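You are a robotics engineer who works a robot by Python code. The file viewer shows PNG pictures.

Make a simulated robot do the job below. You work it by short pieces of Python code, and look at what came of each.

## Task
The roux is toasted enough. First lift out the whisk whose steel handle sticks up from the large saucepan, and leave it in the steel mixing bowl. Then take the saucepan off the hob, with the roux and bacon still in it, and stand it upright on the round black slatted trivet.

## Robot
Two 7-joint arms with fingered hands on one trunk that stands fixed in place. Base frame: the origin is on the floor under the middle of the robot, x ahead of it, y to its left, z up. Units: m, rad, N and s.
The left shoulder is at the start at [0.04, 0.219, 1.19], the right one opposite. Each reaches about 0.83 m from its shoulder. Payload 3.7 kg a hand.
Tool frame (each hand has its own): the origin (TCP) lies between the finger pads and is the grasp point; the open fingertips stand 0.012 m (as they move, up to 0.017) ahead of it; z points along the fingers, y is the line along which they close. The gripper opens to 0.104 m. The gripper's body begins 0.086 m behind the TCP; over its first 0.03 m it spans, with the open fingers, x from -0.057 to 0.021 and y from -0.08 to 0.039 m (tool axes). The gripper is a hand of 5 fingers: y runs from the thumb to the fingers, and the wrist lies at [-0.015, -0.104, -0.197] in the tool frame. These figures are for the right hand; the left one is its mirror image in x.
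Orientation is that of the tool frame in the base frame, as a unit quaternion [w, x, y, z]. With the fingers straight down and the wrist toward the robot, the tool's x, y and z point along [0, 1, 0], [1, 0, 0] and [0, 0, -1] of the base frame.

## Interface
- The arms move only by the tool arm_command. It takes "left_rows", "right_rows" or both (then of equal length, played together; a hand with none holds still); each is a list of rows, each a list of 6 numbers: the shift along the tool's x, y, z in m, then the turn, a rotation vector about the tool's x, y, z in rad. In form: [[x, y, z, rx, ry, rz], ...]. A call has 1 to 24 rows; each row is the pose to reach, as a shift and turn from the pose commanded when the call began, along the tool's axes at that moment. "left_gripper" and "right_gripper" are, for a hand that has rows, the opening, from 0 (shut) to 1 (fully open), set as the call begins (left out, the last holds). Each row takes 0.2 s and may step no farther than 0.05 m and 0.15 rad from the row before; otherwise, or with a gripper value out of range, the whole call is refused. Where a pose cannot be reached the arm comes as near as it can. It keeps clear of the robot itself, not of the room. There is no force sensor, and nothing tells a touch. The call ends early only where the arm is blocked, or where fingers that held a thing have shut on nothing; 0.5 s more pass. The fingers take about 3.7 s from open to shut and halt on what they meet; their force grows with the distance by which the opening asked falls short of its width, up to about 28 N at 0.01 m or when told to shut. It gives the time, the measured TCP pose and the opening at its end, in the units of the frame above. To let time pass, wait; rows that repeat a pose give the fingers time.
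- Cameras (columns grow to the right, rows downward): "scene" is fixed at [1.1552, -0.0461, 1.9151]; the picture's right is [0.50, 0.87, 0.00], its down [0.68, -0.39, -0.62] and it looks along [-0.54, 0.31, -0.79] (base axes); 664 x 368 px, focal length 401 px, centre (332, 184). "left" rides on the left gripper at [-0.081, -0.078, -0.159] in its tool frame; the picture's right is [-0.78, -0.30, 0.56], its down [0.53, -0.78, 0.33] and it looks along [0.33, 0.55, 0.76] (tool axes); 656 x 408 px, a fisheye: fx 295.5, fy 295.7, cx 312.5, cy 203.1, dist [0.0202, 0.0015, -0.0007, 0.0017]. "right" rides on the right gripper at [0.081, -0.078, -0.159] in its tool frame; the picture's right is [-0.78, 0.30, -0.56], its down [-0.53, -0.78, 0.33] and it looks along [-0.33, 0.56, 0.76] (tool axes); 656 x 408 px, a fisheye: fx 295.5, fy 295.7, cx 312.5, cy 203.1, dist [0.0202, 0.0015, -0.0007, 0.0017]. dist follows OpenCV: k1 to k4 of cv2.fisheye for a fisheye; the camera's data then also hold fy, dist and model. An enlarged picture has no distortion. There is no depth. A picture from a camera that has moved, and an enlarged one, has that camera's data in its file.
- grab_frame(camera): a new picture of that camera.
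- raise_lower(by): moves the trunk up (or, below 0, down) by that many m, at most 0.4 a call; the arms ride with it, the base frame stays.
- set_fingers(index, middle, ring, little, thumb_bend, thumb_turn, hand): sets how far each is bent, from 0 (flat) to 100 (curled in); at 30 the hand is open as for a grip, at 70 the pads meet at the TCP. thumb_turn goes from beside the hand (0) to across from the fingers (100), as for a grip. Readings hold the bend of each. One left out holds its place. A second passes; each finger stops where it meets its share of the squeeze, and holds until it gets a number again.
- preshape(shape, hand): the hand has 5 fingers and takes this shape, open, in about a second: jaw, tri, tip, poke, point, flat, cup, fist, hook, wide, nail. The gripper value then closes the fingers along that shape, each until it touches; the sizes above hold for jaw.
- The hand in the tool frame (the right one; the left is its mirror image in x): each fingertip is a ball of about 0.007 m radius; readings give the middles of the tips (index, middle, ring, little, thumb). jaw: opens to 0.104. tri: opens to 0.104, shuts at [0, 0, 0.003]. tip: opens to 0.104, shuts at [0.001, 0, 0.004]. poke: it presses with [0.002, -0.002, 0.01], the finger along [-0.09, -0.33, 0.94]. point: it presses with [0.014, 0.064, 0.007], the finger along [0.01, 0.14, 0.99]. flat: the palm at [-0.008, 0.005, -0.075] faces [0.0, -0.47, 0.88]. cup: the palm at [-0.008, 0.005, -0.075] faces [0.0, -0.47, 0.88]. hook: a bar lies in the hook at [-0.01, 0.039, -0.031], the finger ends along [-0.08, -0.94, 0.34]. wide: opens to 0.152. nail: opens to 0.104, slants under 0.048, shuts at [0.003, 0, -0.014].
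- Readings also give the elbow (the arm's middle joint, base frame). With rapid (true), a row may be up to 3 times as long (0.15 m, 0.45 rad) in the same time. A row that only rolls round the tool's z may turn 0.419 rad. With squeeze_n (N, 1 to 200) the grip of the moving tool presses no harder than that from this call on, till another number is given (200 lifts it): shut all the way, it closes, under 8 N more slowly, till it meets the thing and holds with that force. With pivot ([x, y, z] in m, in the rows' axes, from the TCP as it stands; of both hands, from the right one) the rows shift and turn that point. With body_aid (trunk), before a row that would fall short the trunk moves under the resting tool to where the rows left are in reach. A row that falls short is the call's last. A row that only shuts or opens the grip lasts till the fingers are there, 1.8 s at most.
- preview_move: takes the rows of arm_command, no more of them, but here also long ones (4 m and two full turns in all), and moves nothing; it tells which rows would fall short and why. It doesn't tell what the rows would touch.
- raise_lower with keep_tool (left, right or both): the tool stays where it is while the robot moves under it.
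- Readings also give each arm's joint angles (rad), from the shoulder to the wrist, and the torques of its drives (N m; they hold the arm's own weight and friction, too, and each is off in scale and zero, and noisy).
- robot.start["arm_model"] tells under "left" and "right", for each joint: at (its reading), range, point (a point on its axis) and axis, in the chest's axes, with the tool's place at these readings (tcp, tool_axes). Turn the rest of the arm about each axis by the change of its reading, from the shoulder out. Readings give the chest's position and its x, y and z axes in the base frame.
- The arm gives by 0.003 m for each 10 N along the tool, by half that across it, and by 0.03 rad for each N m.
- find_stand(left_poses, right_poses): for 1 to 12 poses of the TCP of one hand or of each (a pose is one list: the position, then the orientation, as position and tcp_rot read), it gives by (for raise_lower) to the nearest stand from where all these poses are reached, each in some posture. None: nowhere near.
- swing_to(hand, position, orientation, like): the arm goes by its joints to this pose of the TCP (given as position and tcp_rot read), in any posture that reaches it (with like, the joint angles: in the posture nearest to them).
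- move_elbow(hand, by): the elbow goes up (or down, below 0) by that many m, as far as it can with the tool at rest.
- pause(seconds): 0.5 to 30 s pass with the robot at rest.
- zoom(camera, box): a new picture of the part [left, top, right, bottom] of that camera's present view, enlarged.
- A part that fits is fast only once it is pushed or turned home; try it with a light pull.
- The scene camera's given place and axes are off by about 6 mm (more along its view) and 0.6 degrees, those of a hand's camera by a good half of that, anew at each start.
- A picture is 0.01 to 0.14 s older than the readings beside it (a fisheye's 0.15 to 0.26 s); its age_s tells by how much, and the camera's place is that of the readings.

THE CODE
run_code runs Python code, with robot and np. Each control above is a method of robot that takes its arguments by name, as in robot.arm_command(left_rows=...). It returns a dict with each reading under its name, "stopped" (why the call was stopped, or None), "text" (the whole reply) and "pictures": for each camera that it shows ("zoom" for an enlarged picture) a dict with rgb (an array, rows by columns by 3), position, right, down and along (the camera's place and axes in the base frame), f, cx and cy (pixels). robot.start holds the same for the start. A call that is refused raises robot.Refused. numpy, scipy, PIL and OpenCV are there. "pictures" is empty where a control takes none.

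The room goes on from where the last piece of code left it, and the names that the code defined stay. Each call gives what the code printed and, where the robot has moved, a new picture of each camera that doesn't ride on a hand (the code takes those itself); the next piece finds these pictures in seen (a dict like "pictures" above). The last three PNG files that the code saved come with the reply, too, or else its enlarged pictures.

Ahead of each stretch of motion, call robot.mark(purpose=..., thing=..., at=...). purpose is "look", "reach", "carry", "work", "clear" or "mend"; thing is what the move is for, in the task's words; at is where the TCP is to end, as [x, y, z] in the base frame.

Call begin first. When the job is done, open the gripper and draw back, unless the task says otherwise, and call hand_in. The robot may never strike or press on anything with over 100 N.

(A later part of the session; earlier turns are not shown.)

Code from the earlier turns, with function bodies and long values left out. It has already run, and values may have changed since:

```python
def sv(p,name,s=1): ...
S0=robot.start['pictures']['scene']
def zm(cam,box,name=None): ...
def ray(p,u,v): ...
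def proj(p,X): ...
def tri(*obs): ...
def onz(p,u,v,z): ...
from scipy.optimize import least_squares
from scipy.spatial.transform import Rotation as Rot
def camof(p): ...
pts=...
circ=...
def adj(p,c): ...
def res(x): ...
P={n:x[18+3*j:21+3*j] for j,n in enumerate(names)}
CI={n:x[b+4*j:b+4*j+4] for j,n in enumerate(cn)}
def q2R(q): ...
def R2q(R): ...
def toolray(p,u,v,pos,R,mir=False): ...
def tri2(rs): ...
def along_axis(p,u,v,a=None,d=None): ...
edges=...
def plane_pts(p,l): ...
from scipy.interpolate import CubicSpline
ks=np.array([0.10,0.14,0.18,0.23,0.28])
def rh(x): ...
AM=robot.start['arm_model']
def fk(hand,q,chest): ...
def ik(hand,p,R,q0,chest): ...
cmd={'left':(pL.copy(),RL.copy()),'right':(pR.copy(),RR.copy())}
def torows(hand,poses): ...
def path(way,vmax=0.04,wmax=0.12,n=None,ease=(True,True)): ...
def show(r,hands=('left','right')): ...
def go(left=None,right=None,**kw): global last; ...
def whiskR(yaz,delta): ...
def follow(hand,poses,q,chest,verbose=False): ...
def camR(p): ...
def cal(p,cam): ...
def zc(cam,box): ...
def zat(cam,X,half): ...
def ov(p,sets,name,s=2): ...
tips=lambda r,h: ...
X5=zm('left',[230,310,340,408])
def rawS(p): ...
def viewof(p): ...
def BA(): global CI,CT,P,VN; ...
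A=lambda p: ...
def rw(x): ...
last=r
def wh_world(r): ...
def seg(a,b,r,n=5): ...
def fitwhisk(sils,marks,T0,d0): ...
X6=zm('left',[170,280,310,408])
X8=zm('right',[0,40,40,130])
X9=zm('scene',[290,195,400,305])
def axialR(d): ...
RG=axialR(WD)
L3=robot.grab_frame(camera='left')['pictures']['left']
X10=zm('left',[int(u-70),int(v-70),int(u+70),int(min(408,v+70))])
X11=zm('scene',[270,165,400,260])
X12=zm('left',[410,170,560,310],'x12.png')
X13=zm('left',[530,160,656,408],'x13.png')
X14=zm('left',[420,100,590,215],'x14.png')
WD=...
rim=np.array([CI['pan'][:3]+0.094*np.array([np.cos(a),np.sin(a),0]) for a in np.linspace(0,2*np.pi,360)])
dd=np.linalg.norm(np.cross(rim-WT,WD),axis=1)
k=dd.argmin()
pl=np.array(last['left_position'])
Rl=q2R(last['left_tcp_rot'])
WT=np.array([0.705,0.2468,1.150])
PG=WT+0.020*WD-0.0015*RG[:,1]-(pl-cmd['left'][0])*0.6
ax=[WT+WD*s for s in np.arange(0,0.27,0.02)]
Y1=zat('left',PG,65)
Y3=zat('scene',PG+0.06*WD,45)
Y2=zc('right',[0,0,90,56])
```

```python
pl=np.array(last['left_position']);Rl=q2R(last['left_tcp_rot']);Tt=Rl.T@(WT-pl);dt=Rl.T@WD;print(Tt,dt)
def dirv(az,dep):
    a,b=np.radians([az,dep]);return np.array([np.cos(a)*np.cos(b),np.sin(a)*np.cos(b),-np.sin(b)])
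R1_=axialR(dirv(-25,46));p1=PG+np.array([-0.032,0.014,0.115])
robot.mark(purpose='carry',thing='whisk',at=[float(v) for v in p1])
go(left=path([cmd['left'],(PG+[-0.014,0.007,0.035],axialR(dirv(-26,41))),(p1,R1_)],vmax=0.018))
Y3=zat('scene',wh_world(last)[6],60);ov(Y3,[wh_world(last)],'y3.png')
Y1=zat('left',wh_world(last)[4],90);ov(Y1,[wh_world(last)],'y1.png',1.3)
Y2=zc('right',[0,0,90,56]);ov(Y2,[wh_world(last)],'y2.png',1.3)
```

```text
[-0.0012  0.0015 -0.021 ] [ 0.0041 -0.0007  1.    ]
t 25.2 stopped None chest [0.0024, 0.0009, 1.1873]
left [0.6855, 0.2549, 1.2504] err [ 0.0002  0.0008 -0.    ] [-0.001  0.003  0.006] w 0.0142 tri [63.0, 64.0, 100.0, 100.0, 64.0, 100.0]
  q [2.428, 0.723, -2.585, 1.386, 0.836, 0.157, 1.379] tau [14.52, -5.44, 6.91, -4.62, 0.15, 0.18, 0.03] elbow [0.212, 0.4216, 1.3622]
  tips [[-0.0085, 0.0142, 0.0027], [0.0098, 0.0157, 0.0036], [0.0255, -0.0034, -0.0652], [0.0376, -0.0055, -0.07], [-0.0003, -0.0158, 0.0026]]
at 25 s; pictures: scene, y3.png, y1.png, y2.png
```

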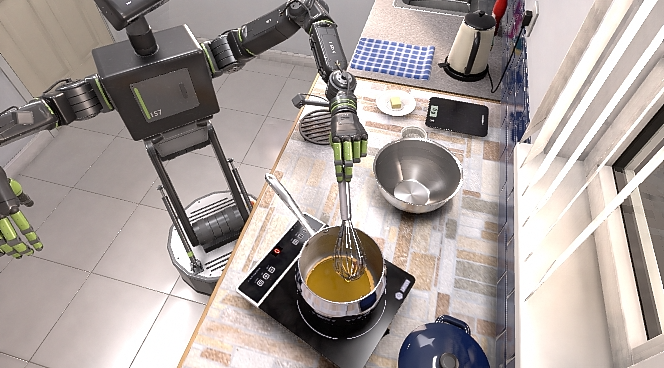

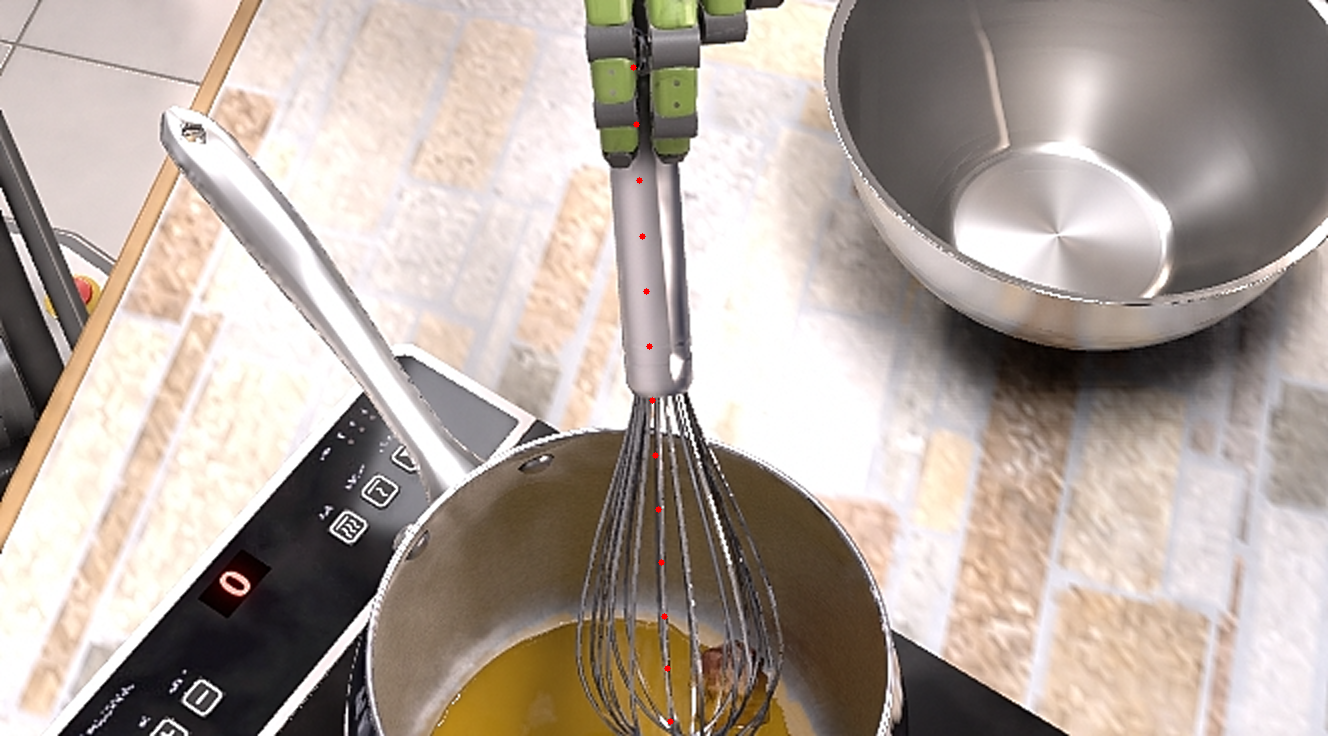

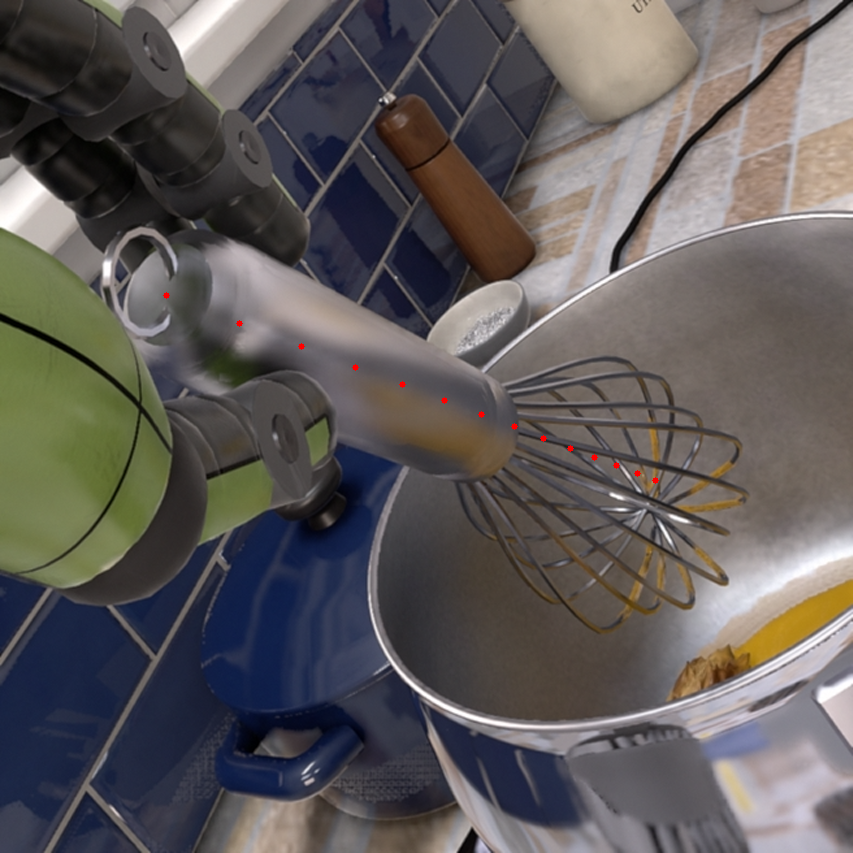

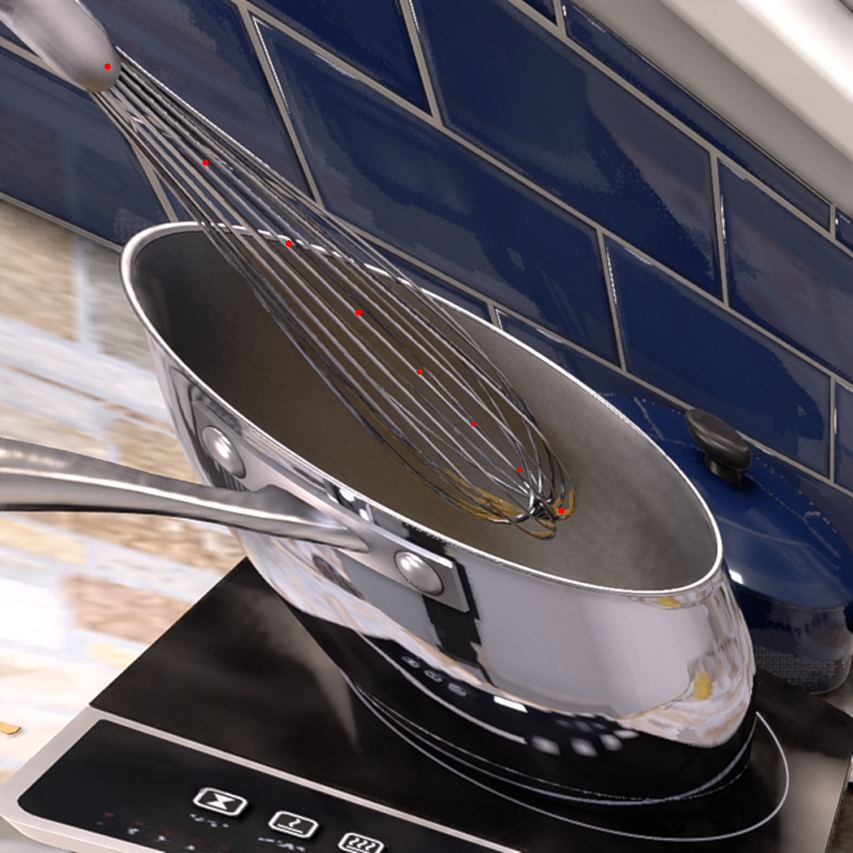

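```python
pl=np.array(last['left_position']);Rl=q2R(last['left_tcp_rot'])
tp,e=tri((Y1,652/1.3,508/1.3),(Y2,541/1.3,510/1.3));print(tp,e)
dt=Rl.T@(tp-pl)-Tt;print(np.linalg.norm(dt));dt/=np.linalg.norm(dt);print(dt)
def wpose(B,az,dep):
    Ra=axialR(dirv(az,dep));k=np.cross(dt,[0,0,1]);Rc=Rot.from_rotvec(k/np.linalg.norm(k)*np.arcsin(np.linalg.norm(k))).as_matrix()
    R=Ra@Rc;return (np.array(B)-R@(Tt+0.227*dt),R)
BC=CI['bowl'][:3];Bf=np.array([BC[0],BC[1],0.953])+0.03*dirv(15,0)
way=[cmd['left'],wpose([0.795,0.225,1.185],-20,43),wpose([0.72,0.38,1.185],-3,40),wpose([0.648,0.53,1.10],12,37),wpose(Bf+[-0.006,-0.002,0.022],15,33.5)]
pa=path(way,vmax=0.027,wmax=0.08);print(len(pa))
follow('left',pa[1::2],np.array(last['left_joint angles']),np.array(last['chest position']),True)
print(np.array([p+R@(Tt+0.227*dt) for p,R in pa]))
print(robot.preview_move(left_rows=torows('left',pa))['text'])
Sc=cal(S0,'scene');print('counter edge',onz(Sc,319,72,0.912),onz(Sc,180,368,0.912),'wall',onz(Sc,500,103,0.912),onz(Sc,496,368,0.912))
```

```text
[0.8312 0.1919 1.0754] [0.0011, 0.0011]
0.25727268105500356
[ 0.0198 -0.0325  0.9993]
23
[0.678 0.258 1.274] [ 2.47  0.75 -2.57  1.4   0.66  0.13  1.55] 0.0001 elb [0.2  0.43 1.37] wr [0.49 0.36 1.34]
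[0.659 0.272 1.317] [ 2.58  0.79 -2.57  1.45  0.24  0.08  1.99] 0.0002 elb [0.18 0.44 1.37] wr [0.46 0.37 1.37]
[0.632 0.3   1.338] [ 2.67  0.89 -2.57  1.51 -0.82  0.09  3.  ] 0.0112 elb [0.15 0.46 1.37] wr [0.43 0.39 1.39]
[0.599 0.34  1.335] [ 2.75  1.04 -2.57  1.55 -0.93  0.17  3.  ] 0.0365 elb [0.12 0.49 1.34] wr [0.41 0.43 1.38]
[0.564 0.386 1.318] [ 2.83  1.24 -2.57  1.59 -1.1   0.26  3.  ] 0.0584 elb [0.09 0.52 1.29] wr [0.37 0.48 1.36]
[0.533 0.429 1.296] [ 2.96  1.49 -2.57  1.66 -1.32  0.38  3.  ] 0.0699 elb [0.06 0.53 1.22] wr [0.34 0.52 1.33]
[0.508 0.465 1.268] [ 2.97  1.83 -2.38  1.79 -1.62  0.56  3.  ] 0.0726 elb [0.04 0.53 1.12] wr [0.29 0.54 1.29]
[0.489 0.492 1.233] [ 2.97  2.07 -2.3   1.91 -1.83  0.64  3.  ] 0.0691 elb [0.03 0.5  1.05] wr [0.25 0.54 1.24]
[0.48  0.507 1.188] [ 2.97  2.26 -2.3   1.99 -1.99  0.63  3.  ] 0.054 elb [0.02 0.47 1.  ] wr [0.24 0.53 1.19]
[0.477 0.512 1.137] [ 2.97  2.43 -2.36  2.04 -2.14  0.58  3.  ] 0.0363 elb [0.02 0.44 0.96] wr [0.24 0.51 1.14]
[0.477 0.512 1.096] [ 2.97  2.53 -2.41  2.05 -2.25  0.52  3.  ] 0.0229 elb [0.01 0.41 0.94] wr [0.24 0.49 1.1 ]
[[0.8113 0.2001 1.1074]
 [0.8089 0.2035 1.1254]
 [0.8048 0.2096 1.1508]
 [0.7988 0.2189 1.1751]
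 [0.7905 0.2352 1.1917]
 [0.7795 0.2586 1.2001]
 [0.7666 0.2853 1.2025]
 [0.7524 0.3143 1.2002]
 [0.7374 0.3447 1.1944]
 [0.7223 0.3754 1.1863]
 [0.7075 0.4043 1.177 ]
 [0.6936 0.4319 1.1665]
 [0.6807 0.4579 1.1547]
 [0.6693 0.482  1.1413]
 [0.6593 0.5036 1.126 ]
 [0.6511 0.5224 1.1087]
 [0.6457 0.5354 1.0893]
 [0.6429 0.5431 1.068 ]
 [0.6417 0.5484 1.0449]
 [0.6417 0.5519 1.0206]
 [0.6424 0.554  0.998 ]
 [0.6431 0.5552 0.9827]
 [0.6434 0.5557 0.975 ]]
left hand would fall short: row 6, 7, 8, 9, 10, 11, 12, 13, 14, 15, 16, 17, 18, 19, 20, 21, 22, 23 (row 6: joint 3, 7 at its end (1 is at the shoulder); short by 0.016 m and 0.052 rad; another posture of the arm reaches the last pose; with body_aid the robot looks for a place from which the rows are in reach)
left fingertips at the last pose, as now bent (base frame): [[0.49, 0.507, 1.099], [0.485, 0.524, 1.099], [0.415, 0.522, 1.118], [0.406, 0.533, 1.12], [0.471, 0.51, 1.073]]
counter edge [-0.0758  0.5985  0.912 ] [ 0.7638 -0.2278  0.912 ] wall [0.4335 1.1086 0.912 ] [1.1309 0.4203 0.912 ]
at 25 s; pictures: scene
```

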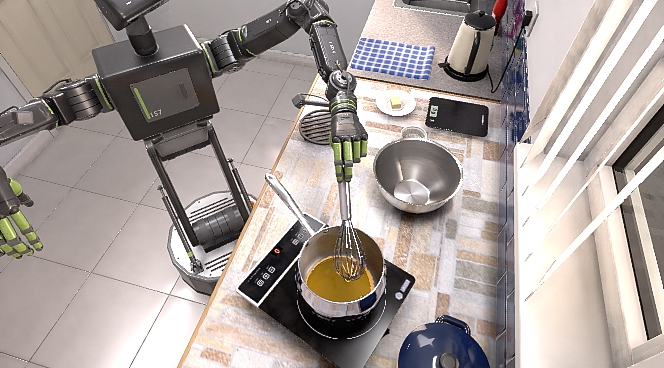

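```python
az=-13;Bf=np.array([BC[0],BC[1],0.953])+0.03*dirv(az,0)
way=[cmd['left'],wpose([0.80,0.22,1.185],-25,39),wpose([0.725,0.37,1.18],-21,35),wpose([0.648,0.52,1.09],-15,34),wpose(Bf+[-0.006,0.001,0.022],az,33.5)]
pa=path(way,vmax=0.027,wmax=0.08);print(len(pa))
follow('left',pa[1::2],np.array(last['left_joint angles']),np.array(last['chest position']),True)
Bs=np.array([p+R@(Tt+0.227*dt) for p,R in pa])
brim=np.array([BC+0.125*np.array([np.cos(a),np.sin(a),0]) for a in np.linspace(0,2*np.pi,360)])
print([ (round(np.linalg.norm(rim-b,axis=1).min(),3),round(np.linalg.norm(brim-b,axis=1).min(),3)) for b in Bs.astype(float)])
print(robot.preview_move(left_rows=torows('left',pa))['text'])
```

```text
24
[0.677 0.263 1.272] [ 2.46  0.77 -2.57  1.4   0.79  0.17  1.4 ] 0.0 elb [0.2  0.43 1.36] wr [0.49 0.37 1.33]
[0.658 0.284 1.31 ] [ 2.52  0.86 -2.55  1.43  0.78  0.2   1.38] 0.0 elb [0.18 0.45 1.35] wr [0.47 0.39 1.35]
[0.635 0.318 1.327] [ 2.61  0.96 -2.57  1.46  0.52  0.21  1.58] 0.0 elb [0.15 0.47 1.34] wr [0.44 0.43 1.36]
[0.609 0.361 1.323] [ 2.68  1.11 -2.57  1.51  0.18  0.24  1.82] 0.0001 elb [0.12 0.5  1.31] wr [0.41 0.46 1.35]
[0.581 0.409 1.306] [ 2.75  1.29 -2.57  1.53 -0.14  0.3   2.  ] 0.0 elb [0.09 0.52 1.27] wr [0.38 0.51 1.33]
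[0.552 0.457 1.287] [ 2.85  1.48 -2.57  1.53 -0.43  0.41  2.16] 0.0 elb [0.07 0.53 1.22] wr [0.35 0.55 1.31]
[0.524 0.501 1.266] [ 2.85  1.65 -2.44  1.51 -0.67  0.55  2.25] 0.0 elb [0.05 0.54 1.17] wr [0.32 0.59 1.28]
[0.5   0.538 1.241] [ 2.83  1.77 -2.35  1.48 -0.75  0.65  2.23] 0.0 elb [0.04 0.53 1.14] wr [0.29 0.62 1.26]
[0.484 0.564 1.207] [ 2.81  1.87 -2.31  1.46 -0.77  0.71  2.15] 0.0 elb [0.03 0.53 1.11] wr [0.27 0.64 1.22]
[0.476 0.577 1.162] [ 2.84  1.96 -2.36  1.44 -0.76  0.73  2.04] 0.0 elb [0.02 0.52 1.08] wr [0.27 0.65 1.18]
[0.476 0.582 1.113] [ 2.89  2.06 -2.42  1.41 -0.75  0.75  1.92] 0.0 elb [0.02 0.51 1.05] wr [0.26 0.65 1.13]
[0.476 0.584 1.088] [ 2.91  2.11 -2.46  1.39 -0.75  0.76  1.87] 0.0 elb [0.02 0.5  1.04] wr [0.26 0.65 1.1 ]
[(np.float64(0.078), np.float64(0.283)), (np.float64(0.076), np.float64(0.284)), (np.float64(0.08), np.float64(0.288)), (np.float64(0.089), np.float64(0.291)), (np.float64(0.091), np.float64(0.284)), (np.float64(0.089), np.float64(0.27)), (np.float64(0.087), np.float64(0.253)), (np.float64(0.088), np.float64(0.232)), (np.float64(0.094), np.float64(0.209)), (np.float64(0.107), np.float64(0.186)), (np.float64(0.125), np.float64(0.163)), (np.float64(0.148), np.float64(0.142)), (np.float64(0.171), np.float64(0.125)), (np.float64(0.195), np.float64(0.113)), (np.float64(0.218), np.float64(0.105)), (np.float64(0.239), np.float64(0.101)), (np.float64(0.257), np.float64(0.1)), (np.float64(0.273), np.float64(0.099)), (np.float64(0.286), np.float64(0.099)), (np.float64(0.297), np.float64(0.099)), (np.float64(0.308), np.float64(0.102)), (np.float64(0.318), np.float64(0.108)), (np.float64(0.326), np.float64(0.115)), (np.float64(0.33), np.float64(0.119))]
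every row is in reach
left fingertips at the last pose, as now bent (base frame): [[0.485, 0.573, 1.099], [0.489, 0.591, 1.099], [0.426, 0.622, 1.118], [0.423, 0.635, 1.12], [0.47, 0.585, 1.073]]
at 25 s; pictures: scene
```

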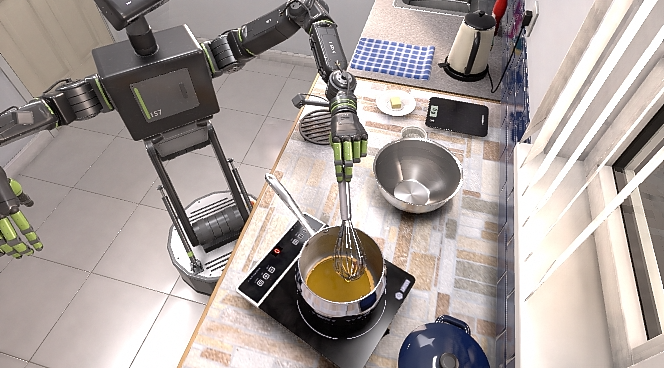

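```python
way[-1]=wpose(Bf+[-0.007,0.001,0.05],az,33.5)
pa=path(way,vmax=0.027,wmax=0.08);print(len(pa))
robot.mark(purpose='carry',thing='whisk',at=[float(v) for v in wpose(Bf,az,33.5)[0]])
t=robot.preview_move(left_rows=torows('left',pa))['text']
if 'fall short' not in t:
    go(left=pa)
    Y3=zat('scene',wh_world(last)[6],50);ov(Y3,[wh_world(last)],'y3.png')
    Y1=zat('left',wh_world(last)[4],90);ov(Y1,[wh_world(last),brim[::10]],'y1.png',1.3)
```

```text
23
t 30.9 stopped None chest [0.0005, 0.0018, 1.1884]
left [0.4741, 0.5849, 1.1154] err [-0.0009  0.0012 -0.0006] [0.001 0.006 0.001] w 0.0138 tri [64.0, 64.0, 100.0, 100.0, 64.0, 100.0]
  q [2.539, 1.916, -2.34, 1.424, -0.319, 0.632, 1.662] tau [3.56, -12.38, 8.1, 2.3, 0.85, -0.02, 0.04] elbow [-0.0018, 0.5192, 1.1047]
  tips [[-0.0087, 0.0141, 0.0039], [0.0098, 0.0157, 0.0036], [0.0255, -0.0034, -0.0652], [0.0376, -0.0055, -0.07], [0.0006, -0.0162, 0.0033]]
at 31 s; pictures: scene, y3.png, y1.png
```

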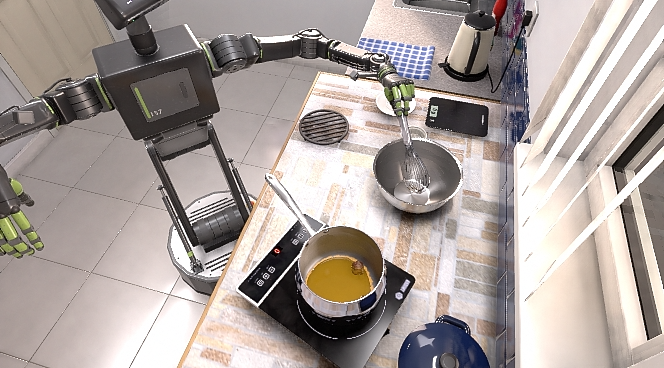

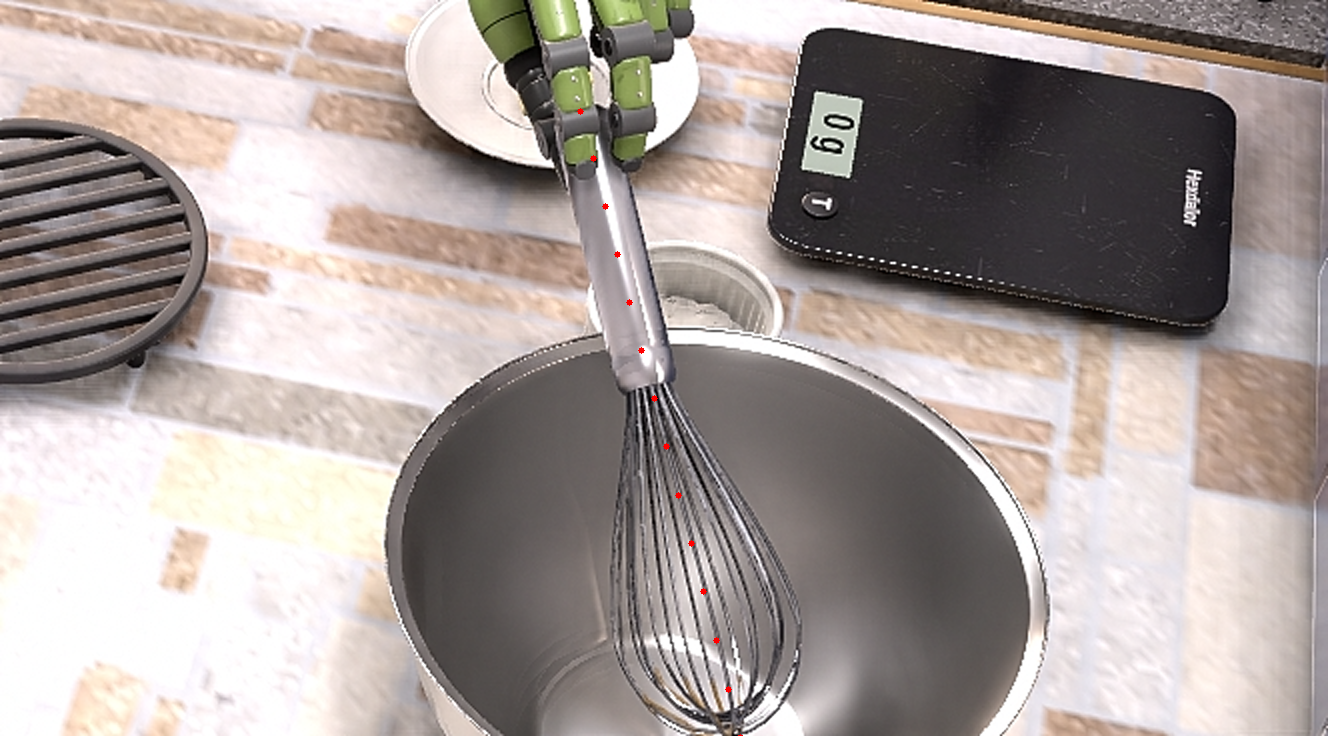

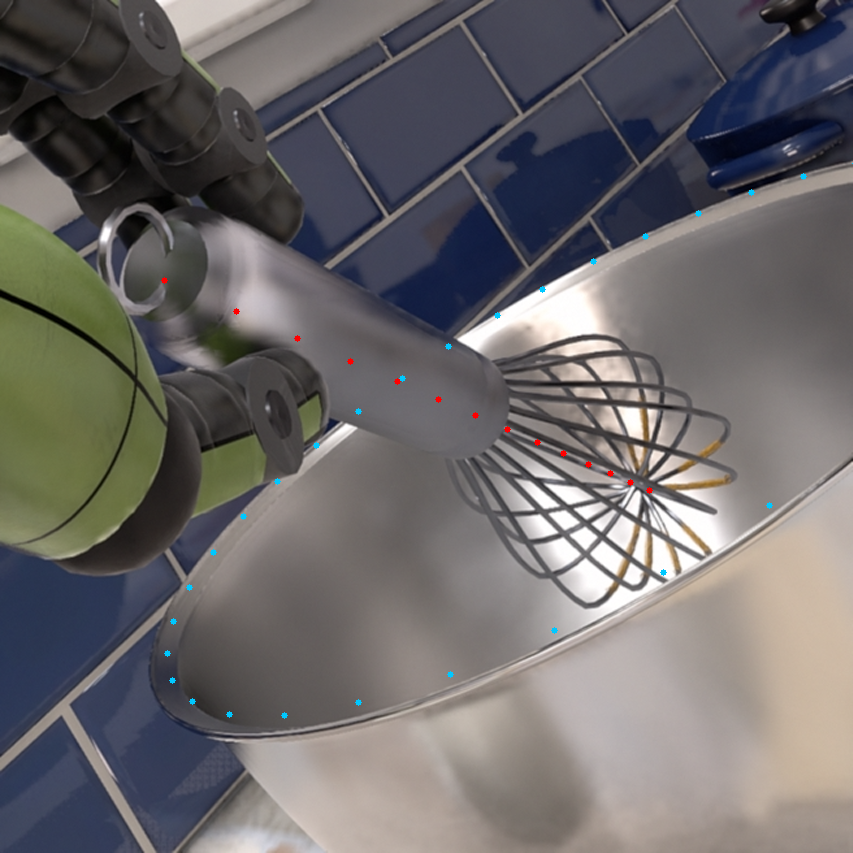

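```python
fin=wpose(Bf+[0.002,-0.001,-0.002],az,33.5)
go(left=path([cmd['left'],fin],vmax=0.014))
Y1=zat('left',wh_world(last)[4],90);ov(Y1,[wh_world(last)],'y0.png',1.3)
robot.mark(purpose='clear',thing='whisk',at=[float(v) for v in fin[0]])
go(left=[fin],left_gripper=0.45)
Y3=zat('scene',wh_world(last)[6],55);ov(Y3,[wh_world(last)],'y3.png')
Y1=zat('left',wh_world(last)[4],90);ov(Y1,[wh_world(last)],'y1.png',1.3)
```

```text
t 32.7 stopped None chest [0.0005, 0.0018, 1.1884]
left [0.484, 0.5811, 1.0646] err [-0.     -0.0006  0.0006] [0.001 0.006 0.001] w 0.0138 tri [65.0, 64.0, 100.0, 100.0, 64.0, 100.0]
  q [2.567, 1.89, -2.557, 1.361, -0.014, 0.639, 1.344] tau [4.92, -13.29, 7.69, 1.72, 0.86, 0.26, 0.06] elbow [0.0067, 0.5229, 1.106]
  tips [[-0.0087, 0.0141, 0.0039], [0.0098, 0.0157, 0.0036], [0.0255, -0.0034, -0.0652], [0.0376, -0.0055, -0.07], [0.0006, -0.0162, 0.0033]]
t 34.2 stopped None chest [0.0004, 0.0017, 1.1885]
left [0.4844, 0.581, 1.0648] err [ 0.0004 -0.0007  0.0008] [-0.     0.002 -0.001] w 0.0474 tri [52.0, 52.0, 97.0, 97.0, 51.0, 100.0]
  q [2.576, 1.892, -2.562, 1.36, -0.014, 0.639, 1.342] tau [3.52, -12.55, 7.74, 1.79, 0.69, 0.3, -0.01] elbow [0.0032, 0.5228, 1.1036]
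  tips [[-0.009, 0.0296, 0.0034], [0.0093, 0.0306, 0.0045], [0.0249, -0.0056, -0.0582], [0.0366, -0.007, -0.0624], [-0.0003, -0.0324, 0.0029]]
at 34 s; pictures: scene, y0.png, y3.png, y1.png
```

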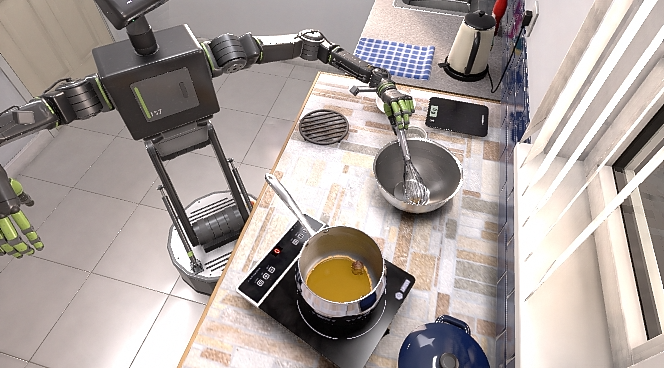

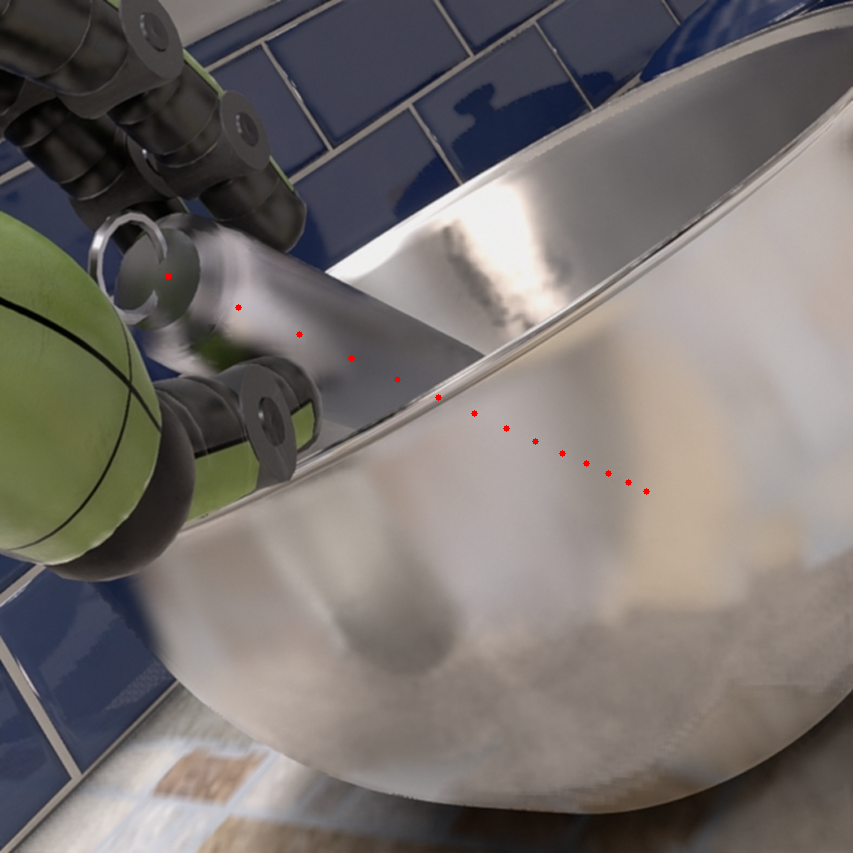

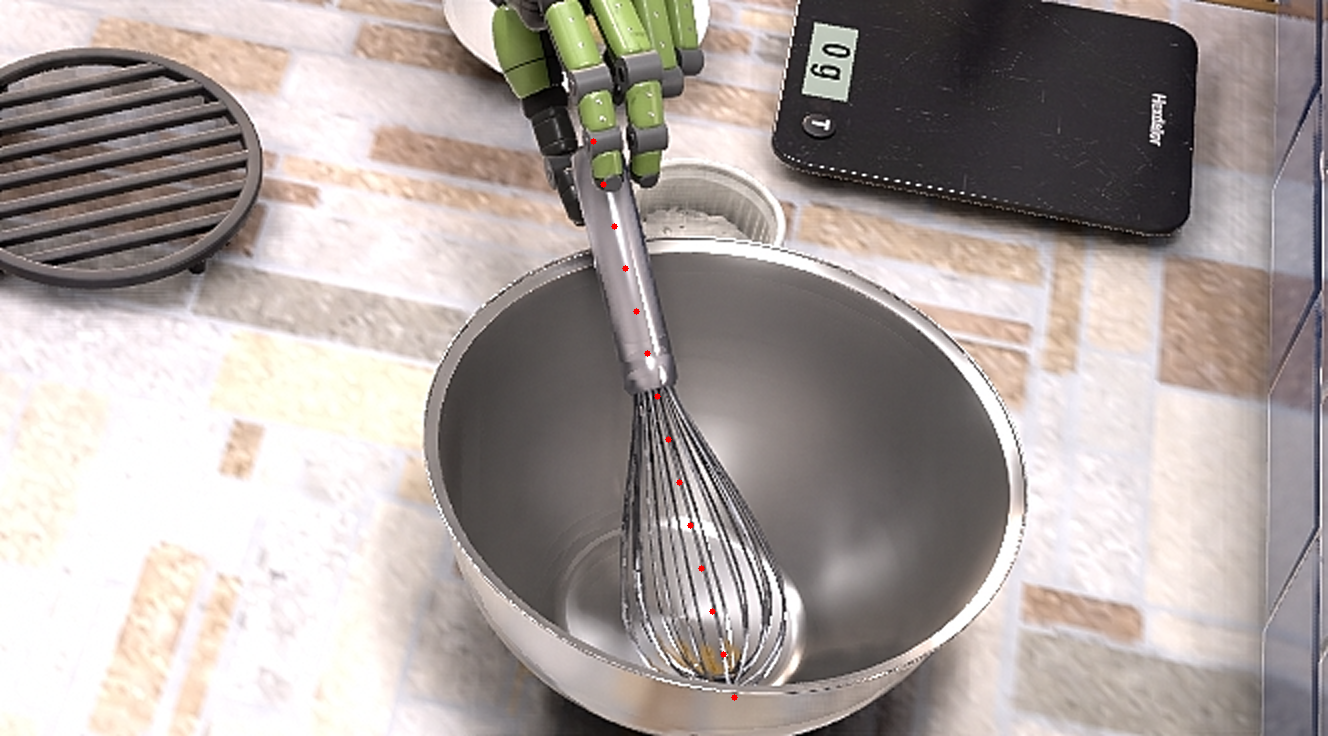

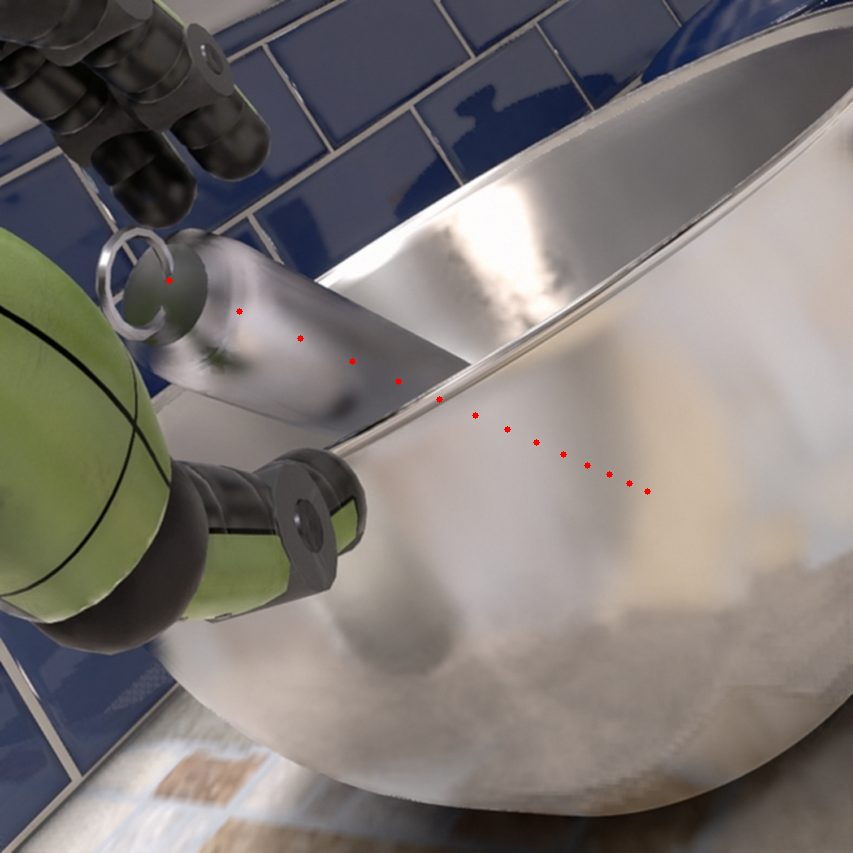

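```python
PC=np.array([CI['pan'][0],CI['pan'][1],0]);hd=P['hole']-PC;hd[2]=0;hd/=np.linalg.norm(hd);hn=np.array([hd[1],-hd[0],0]);print(PC,hd,hn)
edges=edges[:6]+[(X12,[(2*u,2*v) for u,v in[(220,318),(270,292),(340,258),(420,227),(500,200),(580,180),(650,164)]]),(X12,[(2*u,2*v) for u,v in[(180,376),(250,348),(330,328),(420,314),(520,301),(650,285)]]),
 (X5,[(u/0.75,v/0.75) for u,v in[(497,300),(470,430),(428,570),(370,770),(310,970)]]),(X5,[(u/0.75,v/0.75) for u,v in[(636,300),(631,430),(633,570),(628,770),(618,970)]])]
s=least_squares(rh,[1.096,1.108,1.123,1.135,1.139]+[0.012]*5+[0.007]*5+[0],x_scale=0.001);print(s.x.round(4),np.abs(s.fun).max())
HZ=CubicSpline(ks,s.x[:5]);HA=CubicSpline(ks,s.x[5:10]);HB=CubicSpline(ks,s.x[10:15])
for q in np.arange(0.11,0.30,0.02):print(round(q,2),HZ(q).round(4),np.degrees(np.arctan(HZ(q,1))).round(1),(2*HA(q)).round(4),(2*HB(q)).round(4))
hp=lambda s:PC+hd*s+np.array([0,0,float(HZ(s))])
def panR(s,theta,diag,dy=0):
    a=hp(s+0.03)-hp(s-0.03);a/=np.linalg.norm(a)   # left hand: +x toward the handle's end
    z=-hn;y=np.cross(z,a);R=np.stack([a,y,z],1)
    R=R@Rot.from_rotvec([-np.radians(theta-90),0,0]).as_matrix()
    return R@Rot.from_rotvec([0,-np.radians(diag),np.radians(dy)]).as_matrix()
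def moved(pose,c,psi,dz):
    Rz=Rot.from_euler('z',psi-np.degrees(np.arctan2(-hd[1],-hd[0])),degrees=True).as_matrix()
    return (Rz@(pose[0]-PC)+np.array([c[0],c[1],dz]),Rz@pose[1])
chest=np.array(last['chest position']);TV=CI['trivet'][:3]
rng=np.random.default_rng(0);rg=np.array(AM['left']['range'])
for theta in (95,115):
    R=panR(0.19,theta,12);G=(hp(0.19)-R@np.array([0.018,0.007,-0.055]),R);print(theta,G)
    for nm,ps in (('grasp',G),('place',moved(G,TV,-30,-0.045))):
        so=[]
        for k in range(25):
            q,e=ik('left',*ps,rng.uniform(rg[:,0],rg[:,1]),chest)
            if e<1e-3:so.append(q)
        print(nm)
        for q in sorted(so,key=lambda q:q[0]):J=fk('left',q,chest)[2];print('  ',q.round(2),J[3].round(2),J[5].round(2))
```

```text
[0.8025 0.1858 0.    ] [-0.9874 -0.158   0.    ] [-0.158   0.9874  0.    ]
[ 1.096   1.1095  1.1243  1.1352  1.1392  0.0127  0.0089  0.0106  0.0136  0.0124  0.0074  0.0044  0.0061  0.0067  0.006  -0.0001] 0.0008762397539814981
0.11 1.0988 16.9 0.022 0.0116
0.13 1.1057 20.5 0.0184 0.0088
0.15 1.1134 21.3 0.0181 0.0093
0.17 1.1209 19.5 0.0199 0.0112
0.19 1.1272 15.2 0.0226 0.0129
0.21 1.1319 11.1 0.0253 0.0135
0.23 1.1352 7.7 0.0273 0.0134
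0.25 1.1374 5.0 0.0278 0.0128
0.27 1.1388 3.1 0.0264 0.0123
0.29 1.1396 1.9 0.0223 0.012
95 (array([0.6512, 0.1105, 1.1221]), array([[-0.9036, -0.2735,  0.3298],
       [-0.3544,  0.0445, -0.934 ],
       [ 0.2408, -0.9608, -0.1371]]))
grasp
   [ 1.26  0.14 -0.04  0.88  0.97 -1.91  2.38] [0.34 0.26 1.11] [0.6  0.28 1.25]
   [ 1.27  0.2  -0.18  0.88 -2.02  1.85 -0.73] [0.34 0.28 1.11] [0.6  0.28 1.25]
   [ 1.27  0.02  0.24  0.88 -2.49  2.01 -0.86] [0.35 0.23 1.11] [0.6  0.28 1.25]
   [ 1.6   0.53 -1.37  0.88 -0.97  1.36 -0.76] [0.32 0.36 1.2 ] [0.6  0.28 1.25]
   [ 1.6  -0.3   1.38  0.88  2.49  2.01 -1.41] [0.35 0.15 1.2 ] [0.6  0.28 1.25]
   [ 1.62  0.53 -1.41  0.88 -0.93  1.35 -0.77] [0.32 0.36 1.21] [0.6  0.28 1.25]
   [ 1.63  0.53 -1.45  0.88 -0.9   1.34 -0.78] [0.32 0.36 1.21] [0.6  0.28 1.25]
   [ 1.67 -0.31  1.55  0.88  2.32  1.96 -1.47] [0.35 0.14 1.22] [0.6  0.28 1.25]
   [ 1.87  0.5  -2.05  0.88 -0.38  1.2  -0.97] [0.32 0.36 1.27] [0.6  0.28 1.25]
   [ 2.04 -0.12  2.57  0.88  1.37  1.54 -1.59] [0.33 0.19 1.32] [0.6  0.28 1.25]
place
   [-0.85  2.53 -1.41  1.63 -2.86 -1.56 -0.44] [0.23 0.42 1.35] [0.14 0.66 1.21]
   [-0.85  2.53 -1.41  1.63 -2.86 -1.56 -0.44] [0.23 0.42 1.35] [0.14 0.66 1.21]
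   [-0.85  2.53 -1.41  1.63 -2.86 -1.56 -0.44] [0.23 0.42 1.35] [0.14 0.66 1.21]
   [-0.85  2.53 -1.41  1.63 -2.86 -1.56 -0.44] [0.23 0.42 1.35] [0.14 0.66 1.21]
   [-0.85  2.53 -1.41  1.63 -2.86 -1.56 -0.44] [0.23 0.42 1.35] [0.14 0.66 1.21]
   [-0.59  2.49 -1.34  1.63  0.07  1.52  2.92] [0.18 0.43 1.39] [0.14 0.66 1.21]
   [-0.5   2.48 -1.32  1.63  0.    1.51  3.  ] [0.16 0.43 1.4 ] [0.14 0.66 1.21]
   [-0.14  2.4  -1.27  1.63  2.86 -1.56  0.17] [0.08 0.45 1.41] [0.14 0.66 1.21]
   [ 0.79  2.2  -1.31  1.63  2.34 -1.92  0.76] [-0.08  0.49  1.31] [0.14 0.66 1.21]
   [ 0.96  2.18 -1.34  1.63  2.27 -2.    0.84] [-0.09  0.49  1.29] [0.14 0.66 1.21]
   [ 0.97  2.17 -1.34  1.63  2.27 -2.01  0.84] [-0.09  0.49  1.29] [0.14 0.66 1.21]
   [ 0.97  2.17 -1.34  1.63 -0.87  2.01 -2.3 ] [-0.09  0.49  1.29] [0.14 0.66 1.21]
   [ 0.97  2.17 -1.34  1.63 -0.87  2.01 -2.3 ] [-0.09  0.49  1.29] [0.14 0.66 1.21]
   [ 0.97  2.17 -1.34  1.63  2.27 -2.01  0.84] [-0.09  0.49  1.29] [0.14 0.66 1.21]
   [ 0.97  2.17 -1.34  1.63 -0.87  2.01 -2.3 ] [-0.09  0.49  1.29] [0.14 0.66 1.21]
   [1.4  0.59 1.46 1.63 0.87 2.01 2.03] [0.29 0.41 1.15] [0.14 0.66 1.21]
   [1.4  0.59 1.46 1.63 0.87 2.01 2.03] [0.29 0.41 1.15] [0.14 0.66 1.21]
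   [ 1.4   0.59  1.46  1.63 -2.27 -2.01 -1.12] [0.29 0.41 1.15] [0.14 0.66 1.21]
   [1.55 0.58 1.5  1.63 0.79 1.91 2.12] [0.29 0.41 1.18] [0.14 0.66 1.21]
   [2.51 0.64 1.79 1.63 0.1  1.52 2.89] [0.18 0.43 1.38] [0.14 0.66 1.21]
   [ 2.97  0.74  1.87  1.63 -0.26  1.55 -3.  ] [0.08 0.45 1.41] [0.14 0.66 1.21]
115 (array([0.6463, 0.1118, 1.1053]), array([[-0.9247, -0.3031,  0.2303],
       [-0.3388,  0.3795, -0.8609],
       [ 0.1736, -0.8741, -0.4536]]))
grasp
   [ 1.42  0.09 -0.17  0.69  0.74 -2.01  2.25] [0.35 0.24 1.16] [0.62 0.24 1.29]
   [ 1.42  0.09 -0.17  0.69  0.74 -2.01  2.25] [0.35 0.24 1.16] [0.62 0.24 1.29]
   [ 1.42  0.09 -0.17  0.68  0.74 -2.01  2.25] [0.35 0.24 1.16] [0.62 0.24 1.29]
   [ 1.54  0.29 -0.92  0.69 -1.65  1.77 -0.77] [0.35 0.3  1.19] [0.62 0.24 1.29]
   [ 1.6  -0.27  1.12  0.68  2.41  2.01 -1.37] [0.35 0.15 1.21] [0.62 0.24 1.29]
   [ 1.6  -0.27  1.13  0.68  2.41  2.01 -1.37] [0.35 0.15 1.21] [0.62 0.24 1.29]
   [ 1.6  -0.27  1.13  0.69 -0.74 -2.01  1.77] [0.35 0.15 1.21] [0.62 0.24 1.29]
   [ 1.65  0.35 -1.3   0.69 -1.3   1.64 -0.78] [0.34 0.31 1.22] [0.62 0.24 1.29]
   [ 1.75  0.36 -1.61  0.69 -1.04  1.55 -0.82] [0.34 0.31 1.24] [0.62 0.24 1.29]
   [ 1.78  0.36 -1.68  0.69 -0.97  1.53 -0.83] [0.34 0.31 1.25] [0.62 0.24 1.29]
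   [ 1.81 -0.29  1.78  0.69 -1.37 -1.82  1.66] [0.34 0.15 1.26] [0.62 0.24 1.29]
   [ 1.9   0.32 -2.08  0.69  2.53 -1.44  2.22] [0.33 0.3  1.28] [0.62 0.24 1.29]
   [ 1.99  0.25 -2.42  0.69 -0.27  1.39 -1.03] [0.33 0.29 1.3 ] [0.62 0.24 1.29]
   [ 2.01 -0.15  2.57  0.68 -2.09 -1.56  1.7 ] [0.33 0.18 1.31] [0.62 0.24 1.29]
place
   [ 0.31  2.49 -1.26  1.85 -0.63  1.35 -2.7 ] [-0.03  0.43  1.42] [0.12 0.61 1.24]
   [ 0.42  2.46 -1.25  1.85 -0.71  1.41 -2.62] [-0.05  0.43  1.41] [0.12 0.61 1.24]
   [ 0.47  2.45 -1.25  1.85 -0.74  1.43 -2.6 ] [-0.06  0.44  1.4 ] [0.12 0.61 1.24]
   [ 0.51  2.44 -1.25  1.85 -0.77  1.46 -2.57] [-0.07  0.44  1.39] [0.12 0.61 1.24]
   [ 0.83  2.36 -1.26  1.85 -0.96  1.66 -2.4 ] [-0.11  0.46  1.34] [0.12 0.61 1.24]
   [ 0.9   2.34 -1.26  1.85 -0.99  1.71 -2.36] [-0.12  0.46  1.32] [0.12 0.61 1.24]
   [ 1.12  2.3  -1.29  1.85 -1.09  1.86 -2.28] [-0.14  0.47  1.28] [0.12 0.61 1.24]
   [ 1.27  2.27 -1.32  1.85 -1.15  1.96 -2.23] [-0.14  0.48  1.25] [0.12 0.61 1.24]
   [1.3  0.55 1.33 1.85 1.18 2.01 1.86] [0.29 0.4  1.12] [0.12 0.61 1.24]
   [ 1.35  2.26 -1.34  1.85 -1.18  2.01 -2.2 ] [-0.14  0.48  1.23] [0.12 0.61 1.24]
   [ 1.35  2.26 -1.34  1.85 -1.18  2.01 -2.2 ] [-0.14  0.48  1.23] [0.12 0.61 1.24]
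   [ 1.35  2.26 -1.34  1.85  1.96 -2.01  0.94] [-0.14  0.48  1.23] [0.12 0.61 1.24]
   [ 2.05  0.45  1.54  1.85 -2.42 -1.41 -0.87] [0.28 0.38 1.32] [0.12 0.61 1.24]
   [ 2.15  0.45  1.57  1.85 -2.5  -1.36 -0.79] [0.27 0.38 1.34] [0.12 0.61 1.24]
   [ 2.2   0.45  1.58  1.85 -2.54 -1.33 -0.75] [0.26 0.38 1.35] [0.12 0.61 1.24]
at 34 s; pictures: none, as the robot has not moved
```

```python
def panRr(s,theta,diag,dy=0):
    a=hp(s-0.03)-hp(s+0.03);a/=np.linalg.norm(a)   # right hand: +x toward the pan
    z=hn;y=np.cross(z,a);R=np.stack([a,y,z],1)
    R=R@Rot.from_rotvec([-np.radians(theta-90),0,0]).as_matrix()
    return R@Rot.from_rotvec([0,np.radians(diag),-np.radians(dy)]).as_matrix()
qR=np.array(last['right_joint angles']);print(qR)
rg=np.array(AM['right']['range'])
for s_,theta,diag,dy in ((0.21,90,15,8),(0.22,80,12,10)):
    R=panRr(s_,theta,diag,dy);G=(hp(s_)-R@np.array([-0.018,0.007,-0.055]),R);print(theta,G,R.T@(hp(s_-0.03)-hp(s_+0.03)))
    for nm,ps in (('grasp',G),('place80',moved(G,TV,80,-0.045)),('place92',moved(G,TV,92,-0.045))):
        so=[]
        for k in range(14):
            q,e=ik('right',*ps,rng.uniform(rg[:,0],rg[:,1]),chest)
            if e<1e-3:so.append(q)
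        print(nm)
        for q in sorted(so,key=lambda q:q[0]):J=fk('right',q,chest)[2];print('  ',q.round(2),J[3].round(2),J[5].round(2),np.linalg.norm(J[5]-J[1]).round(3))
C1=zc('scene',[60,20,300,170])
box=[[x,y,z] for x in(-0.08,0.1) for y in(-0.15,0.15) for z in(1.0,1.27)]
ov(C1,[box],'c1.png')
```

```text
[ 2.002  1.004 -1.246  1.532 -1.691  1.709 -2.637]
90 (array([0.619 , 0.2056, 1.1361]), array([[ 0.9933, -0.0575,  0.1006],
       [-0.1023, -0.0276,  0.9944],
       [-0.0544, -0.998 , -0.0333]])) [0.0585 0.0084 0.0158]
grasp
   [ 1.41 -0.4  -0.03  0.51  0.75 -1.48  2.2 ] [ 0.33 -0.09  1.16] [0.59 0.01 1.25] 0.6
   [ 1.41 -0.4  -0.03  0.51  0.75 -1.48  2.2 ] [ 0.33 -0.09  1.16] [0.59 0.01 1.25] 0.601
   [ 1.43 -0.33 -0.34  0.51  1.05 -1.41  2.25] [ 0.34 -0.11  1.16] [0.59 0.01 1.25] 0.6
   [ 1.44 -0.29 -0.47  0.51 -1.96  1.38 -0.87] [ 0.34 -0.12  1.17] [0.59 0.01 1.25] 0.6
   [ 1.69 -0.15 -1.61  0.51  2.4  -1.08  2.2 ] [ 0.35 -0.15  1.22] [0.59 0.01 1.25] 0.6
   [ 1.86 -0.23 -2.36  0.51  0.15  1.02 -1.17] [ 0.34 -0.13  1.26] [0.59 0.01 1.25] 0.601
place80
   [ 1.21 -0.4  -1.19  1.34  1.89 -1.54  2.2 ] [ 0.31 -0.08  1.1 ] [0.32 0.2  1.2 ] 0.502
   [ 1.21 -0.4  -1.19  1.34  1.89 -1.54  2.2 ] [ 0.31 -0.08  1.1 ] [0.32 0.2  1.2 ] 0.502
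   [ 1.21 -0.4  -1.19  1.34  1.89 -1.54  2.2 ] [ 0.31 -0.08  1.1 ] [0.32 0.2  1.2 ] 0.503
   [ 1.25 -0.39 -1.22  1.34  1.94 -1.5   2.19] [ 0.31 -0.08  1.11] [0.32 0.2  1.2 ] 0.503
   [ 1.58 -0.33 -1.54  1.34 -0.74  1.21 -1.15] [ 0.33 -0.1   1.19] [0.32 0.2  1.2 ] 0.503
   [ 1.74 -0.33 -1.68  1.34  2.64 -1.12  1.85] [ 0.33 -0.1   1.24] [0.32 0.2  1.2 ] 0.503
   [ 1.97 -0.38 -1.9   1.34 -0.1   1.05 -1.55] [ 0.31 -0.08  1.29] [0.32 0.2  1.2 ] 0.503
   [ 2.02 -0.4  -1.95  1.34  0.01  1.05 -1.62] [ 0.3  -0.08  1.31] [0.32 0.2  1.2 ] 0.503
place92
80 (array([0.6078, 0.2028, 1.1484]), array([[ 0.9966, -0.0168,  0.0806],
       [-0.0771,  0.1524,  0.9853],
       [-0.0288, -0.9882,  0.1506]])) [0.0586 0.0105 0.0126]
grasp
   [ 1.23 -0.4  -0.    0.77 -2.32  1.49 -0.96] [ 0.32 -0.09  1.11] [ 0.58 -0.01  1.22] 0.58
   [ 1.24 -0.32 -0.21  0.77  1.02 -1.42  2.24] [ 0.33 -0.11  1.11] [ 0.58 -0.01  1.22] 0.58
   [ 1.52 -0.02 -1.28  0.77 -1.01  0.98 -0.91] [ 0.36 -0.19  1.18] [ 0.58 -0.01  1.22] 0.58
   [ 1.61 -0.   -1.53  0.77 -0.72  0.9  -0.99] [ 0.36 -0.2   1.2 ] [ 0.58 -0.01  1.22] 0.58
   [ 1.63 -0.   -1.57  0.77 -0.66  0.89 -1.01] [ 0.36 -0.2   1.21] [ 0.58 -0.01  1.22] 0.58
   [ 1.8  -0.04 -2.02  0.77 -0.06  0.82 -1.24] [ 0.35 -0.19  1.25] [ 0.58 -0.01  1.22] 0.58
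   [ 1.84 -0.06 -2.13  0.77  0.09  0.82 -1.31] [ 0.35 -0.18  1.26] [ 0.58 -0.01  1.22] 0.58
   [ 1.88 -0.09 -2.25  0.77  0.27  0.83 -1.38] [ 0.34 -0.17  1.27] [ 0.58 -0.01  1.22] 0.58
place80
   [ 1.01 -0.4  -1.05  1.37 -1.31  1.62 -0.97] [ 0.29 -0.08  1.04] [0.34 0.18 1.18] 0.497
   [ 1.01 -0.4  -1.05  1.37 -1.3   1.62 -0.98] [ 0.29 -0.08  1.05] [0.34 0.18 1.18] 0.497
   [ 1.08 -0.37 -1.13  1.37  1.93 -1.54  2.14] [ 0.3  -0.09  1.06] [0.34 0.18 1.18] 0.497
   [ 1.15 -0.34 -1.2   1.37  2.03 -1.46  2.11] [ 0.31 -0.1   1.08] [0.34 0.18 1.18] 0.497
   [ 1.17 -0.33 -1.22  1.37  2.05 -1.45  2.1 ] [ 0.31 -0.1   1.08] [0.34 0.18 1.18] 0.497
   [ 1.24 -0.31 -1.29  1.37  2.15 -1.38  2.06] [ 0.32 -0.1   1.1 ] [0.34 0.18 1.18] 0.497
   [ 2.03 -0.39 -2.07  1.37  0.31  1.09 -1.89] [ 0.3  -0.08  1.31] [0.34 0.18 1.18] 0.497
place92
   [ 1.39 -0.4  -1.37  1.01  2.37 -1.64  1.72] [ 0.32 -0.08  1.14] [0.39 0.21 1.18] 0.553
   [ 1.4  -0.4  -1.39  1.01  2.39 -1.63  1.71] [ 0.32 -0.08  1.15] [0.39 0.21 1.18] 0.553
   [ 1.41 -0.4  -1.39  1.01  2.4  -1.63  1.71] [ 0.32 -0.08  1.15] [0.39 0.21 1.18] 0.553
   [ 1.41 -0.4  -1.4   1.01  2.4  -1.63  1.71] [ 0.32 -0.08  1.15] [0.39 0.21 1.18] 0.553
   [ 1.41 -0.4  -1.4   1.01 -0.74  1.63 -1.44] [ 0.32 -0.08  1.15] [0.39 0.21 1.18] 0.554
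   [ 1.42 -0.4  -1.41  1.01 -0.73  1.62 -1.44] [ 0.32 -0.08  1.15] [0.39 0.21 1.18] 0.554
   [ 1.5  -0.39 -1.52  1.01 -0.59  1.58 -1.5 ] [ 0.32 -0.08  1.17] [0.39 0.21 1.18] 0.554
   [ 1.52 -0.39 -1.55  1.01  2.59 -1.56  1.62] [ 0.32 -0.08  1.18] [0.39 0.21 1.18] 0.554
at 34 s; pictures: c1.png
```

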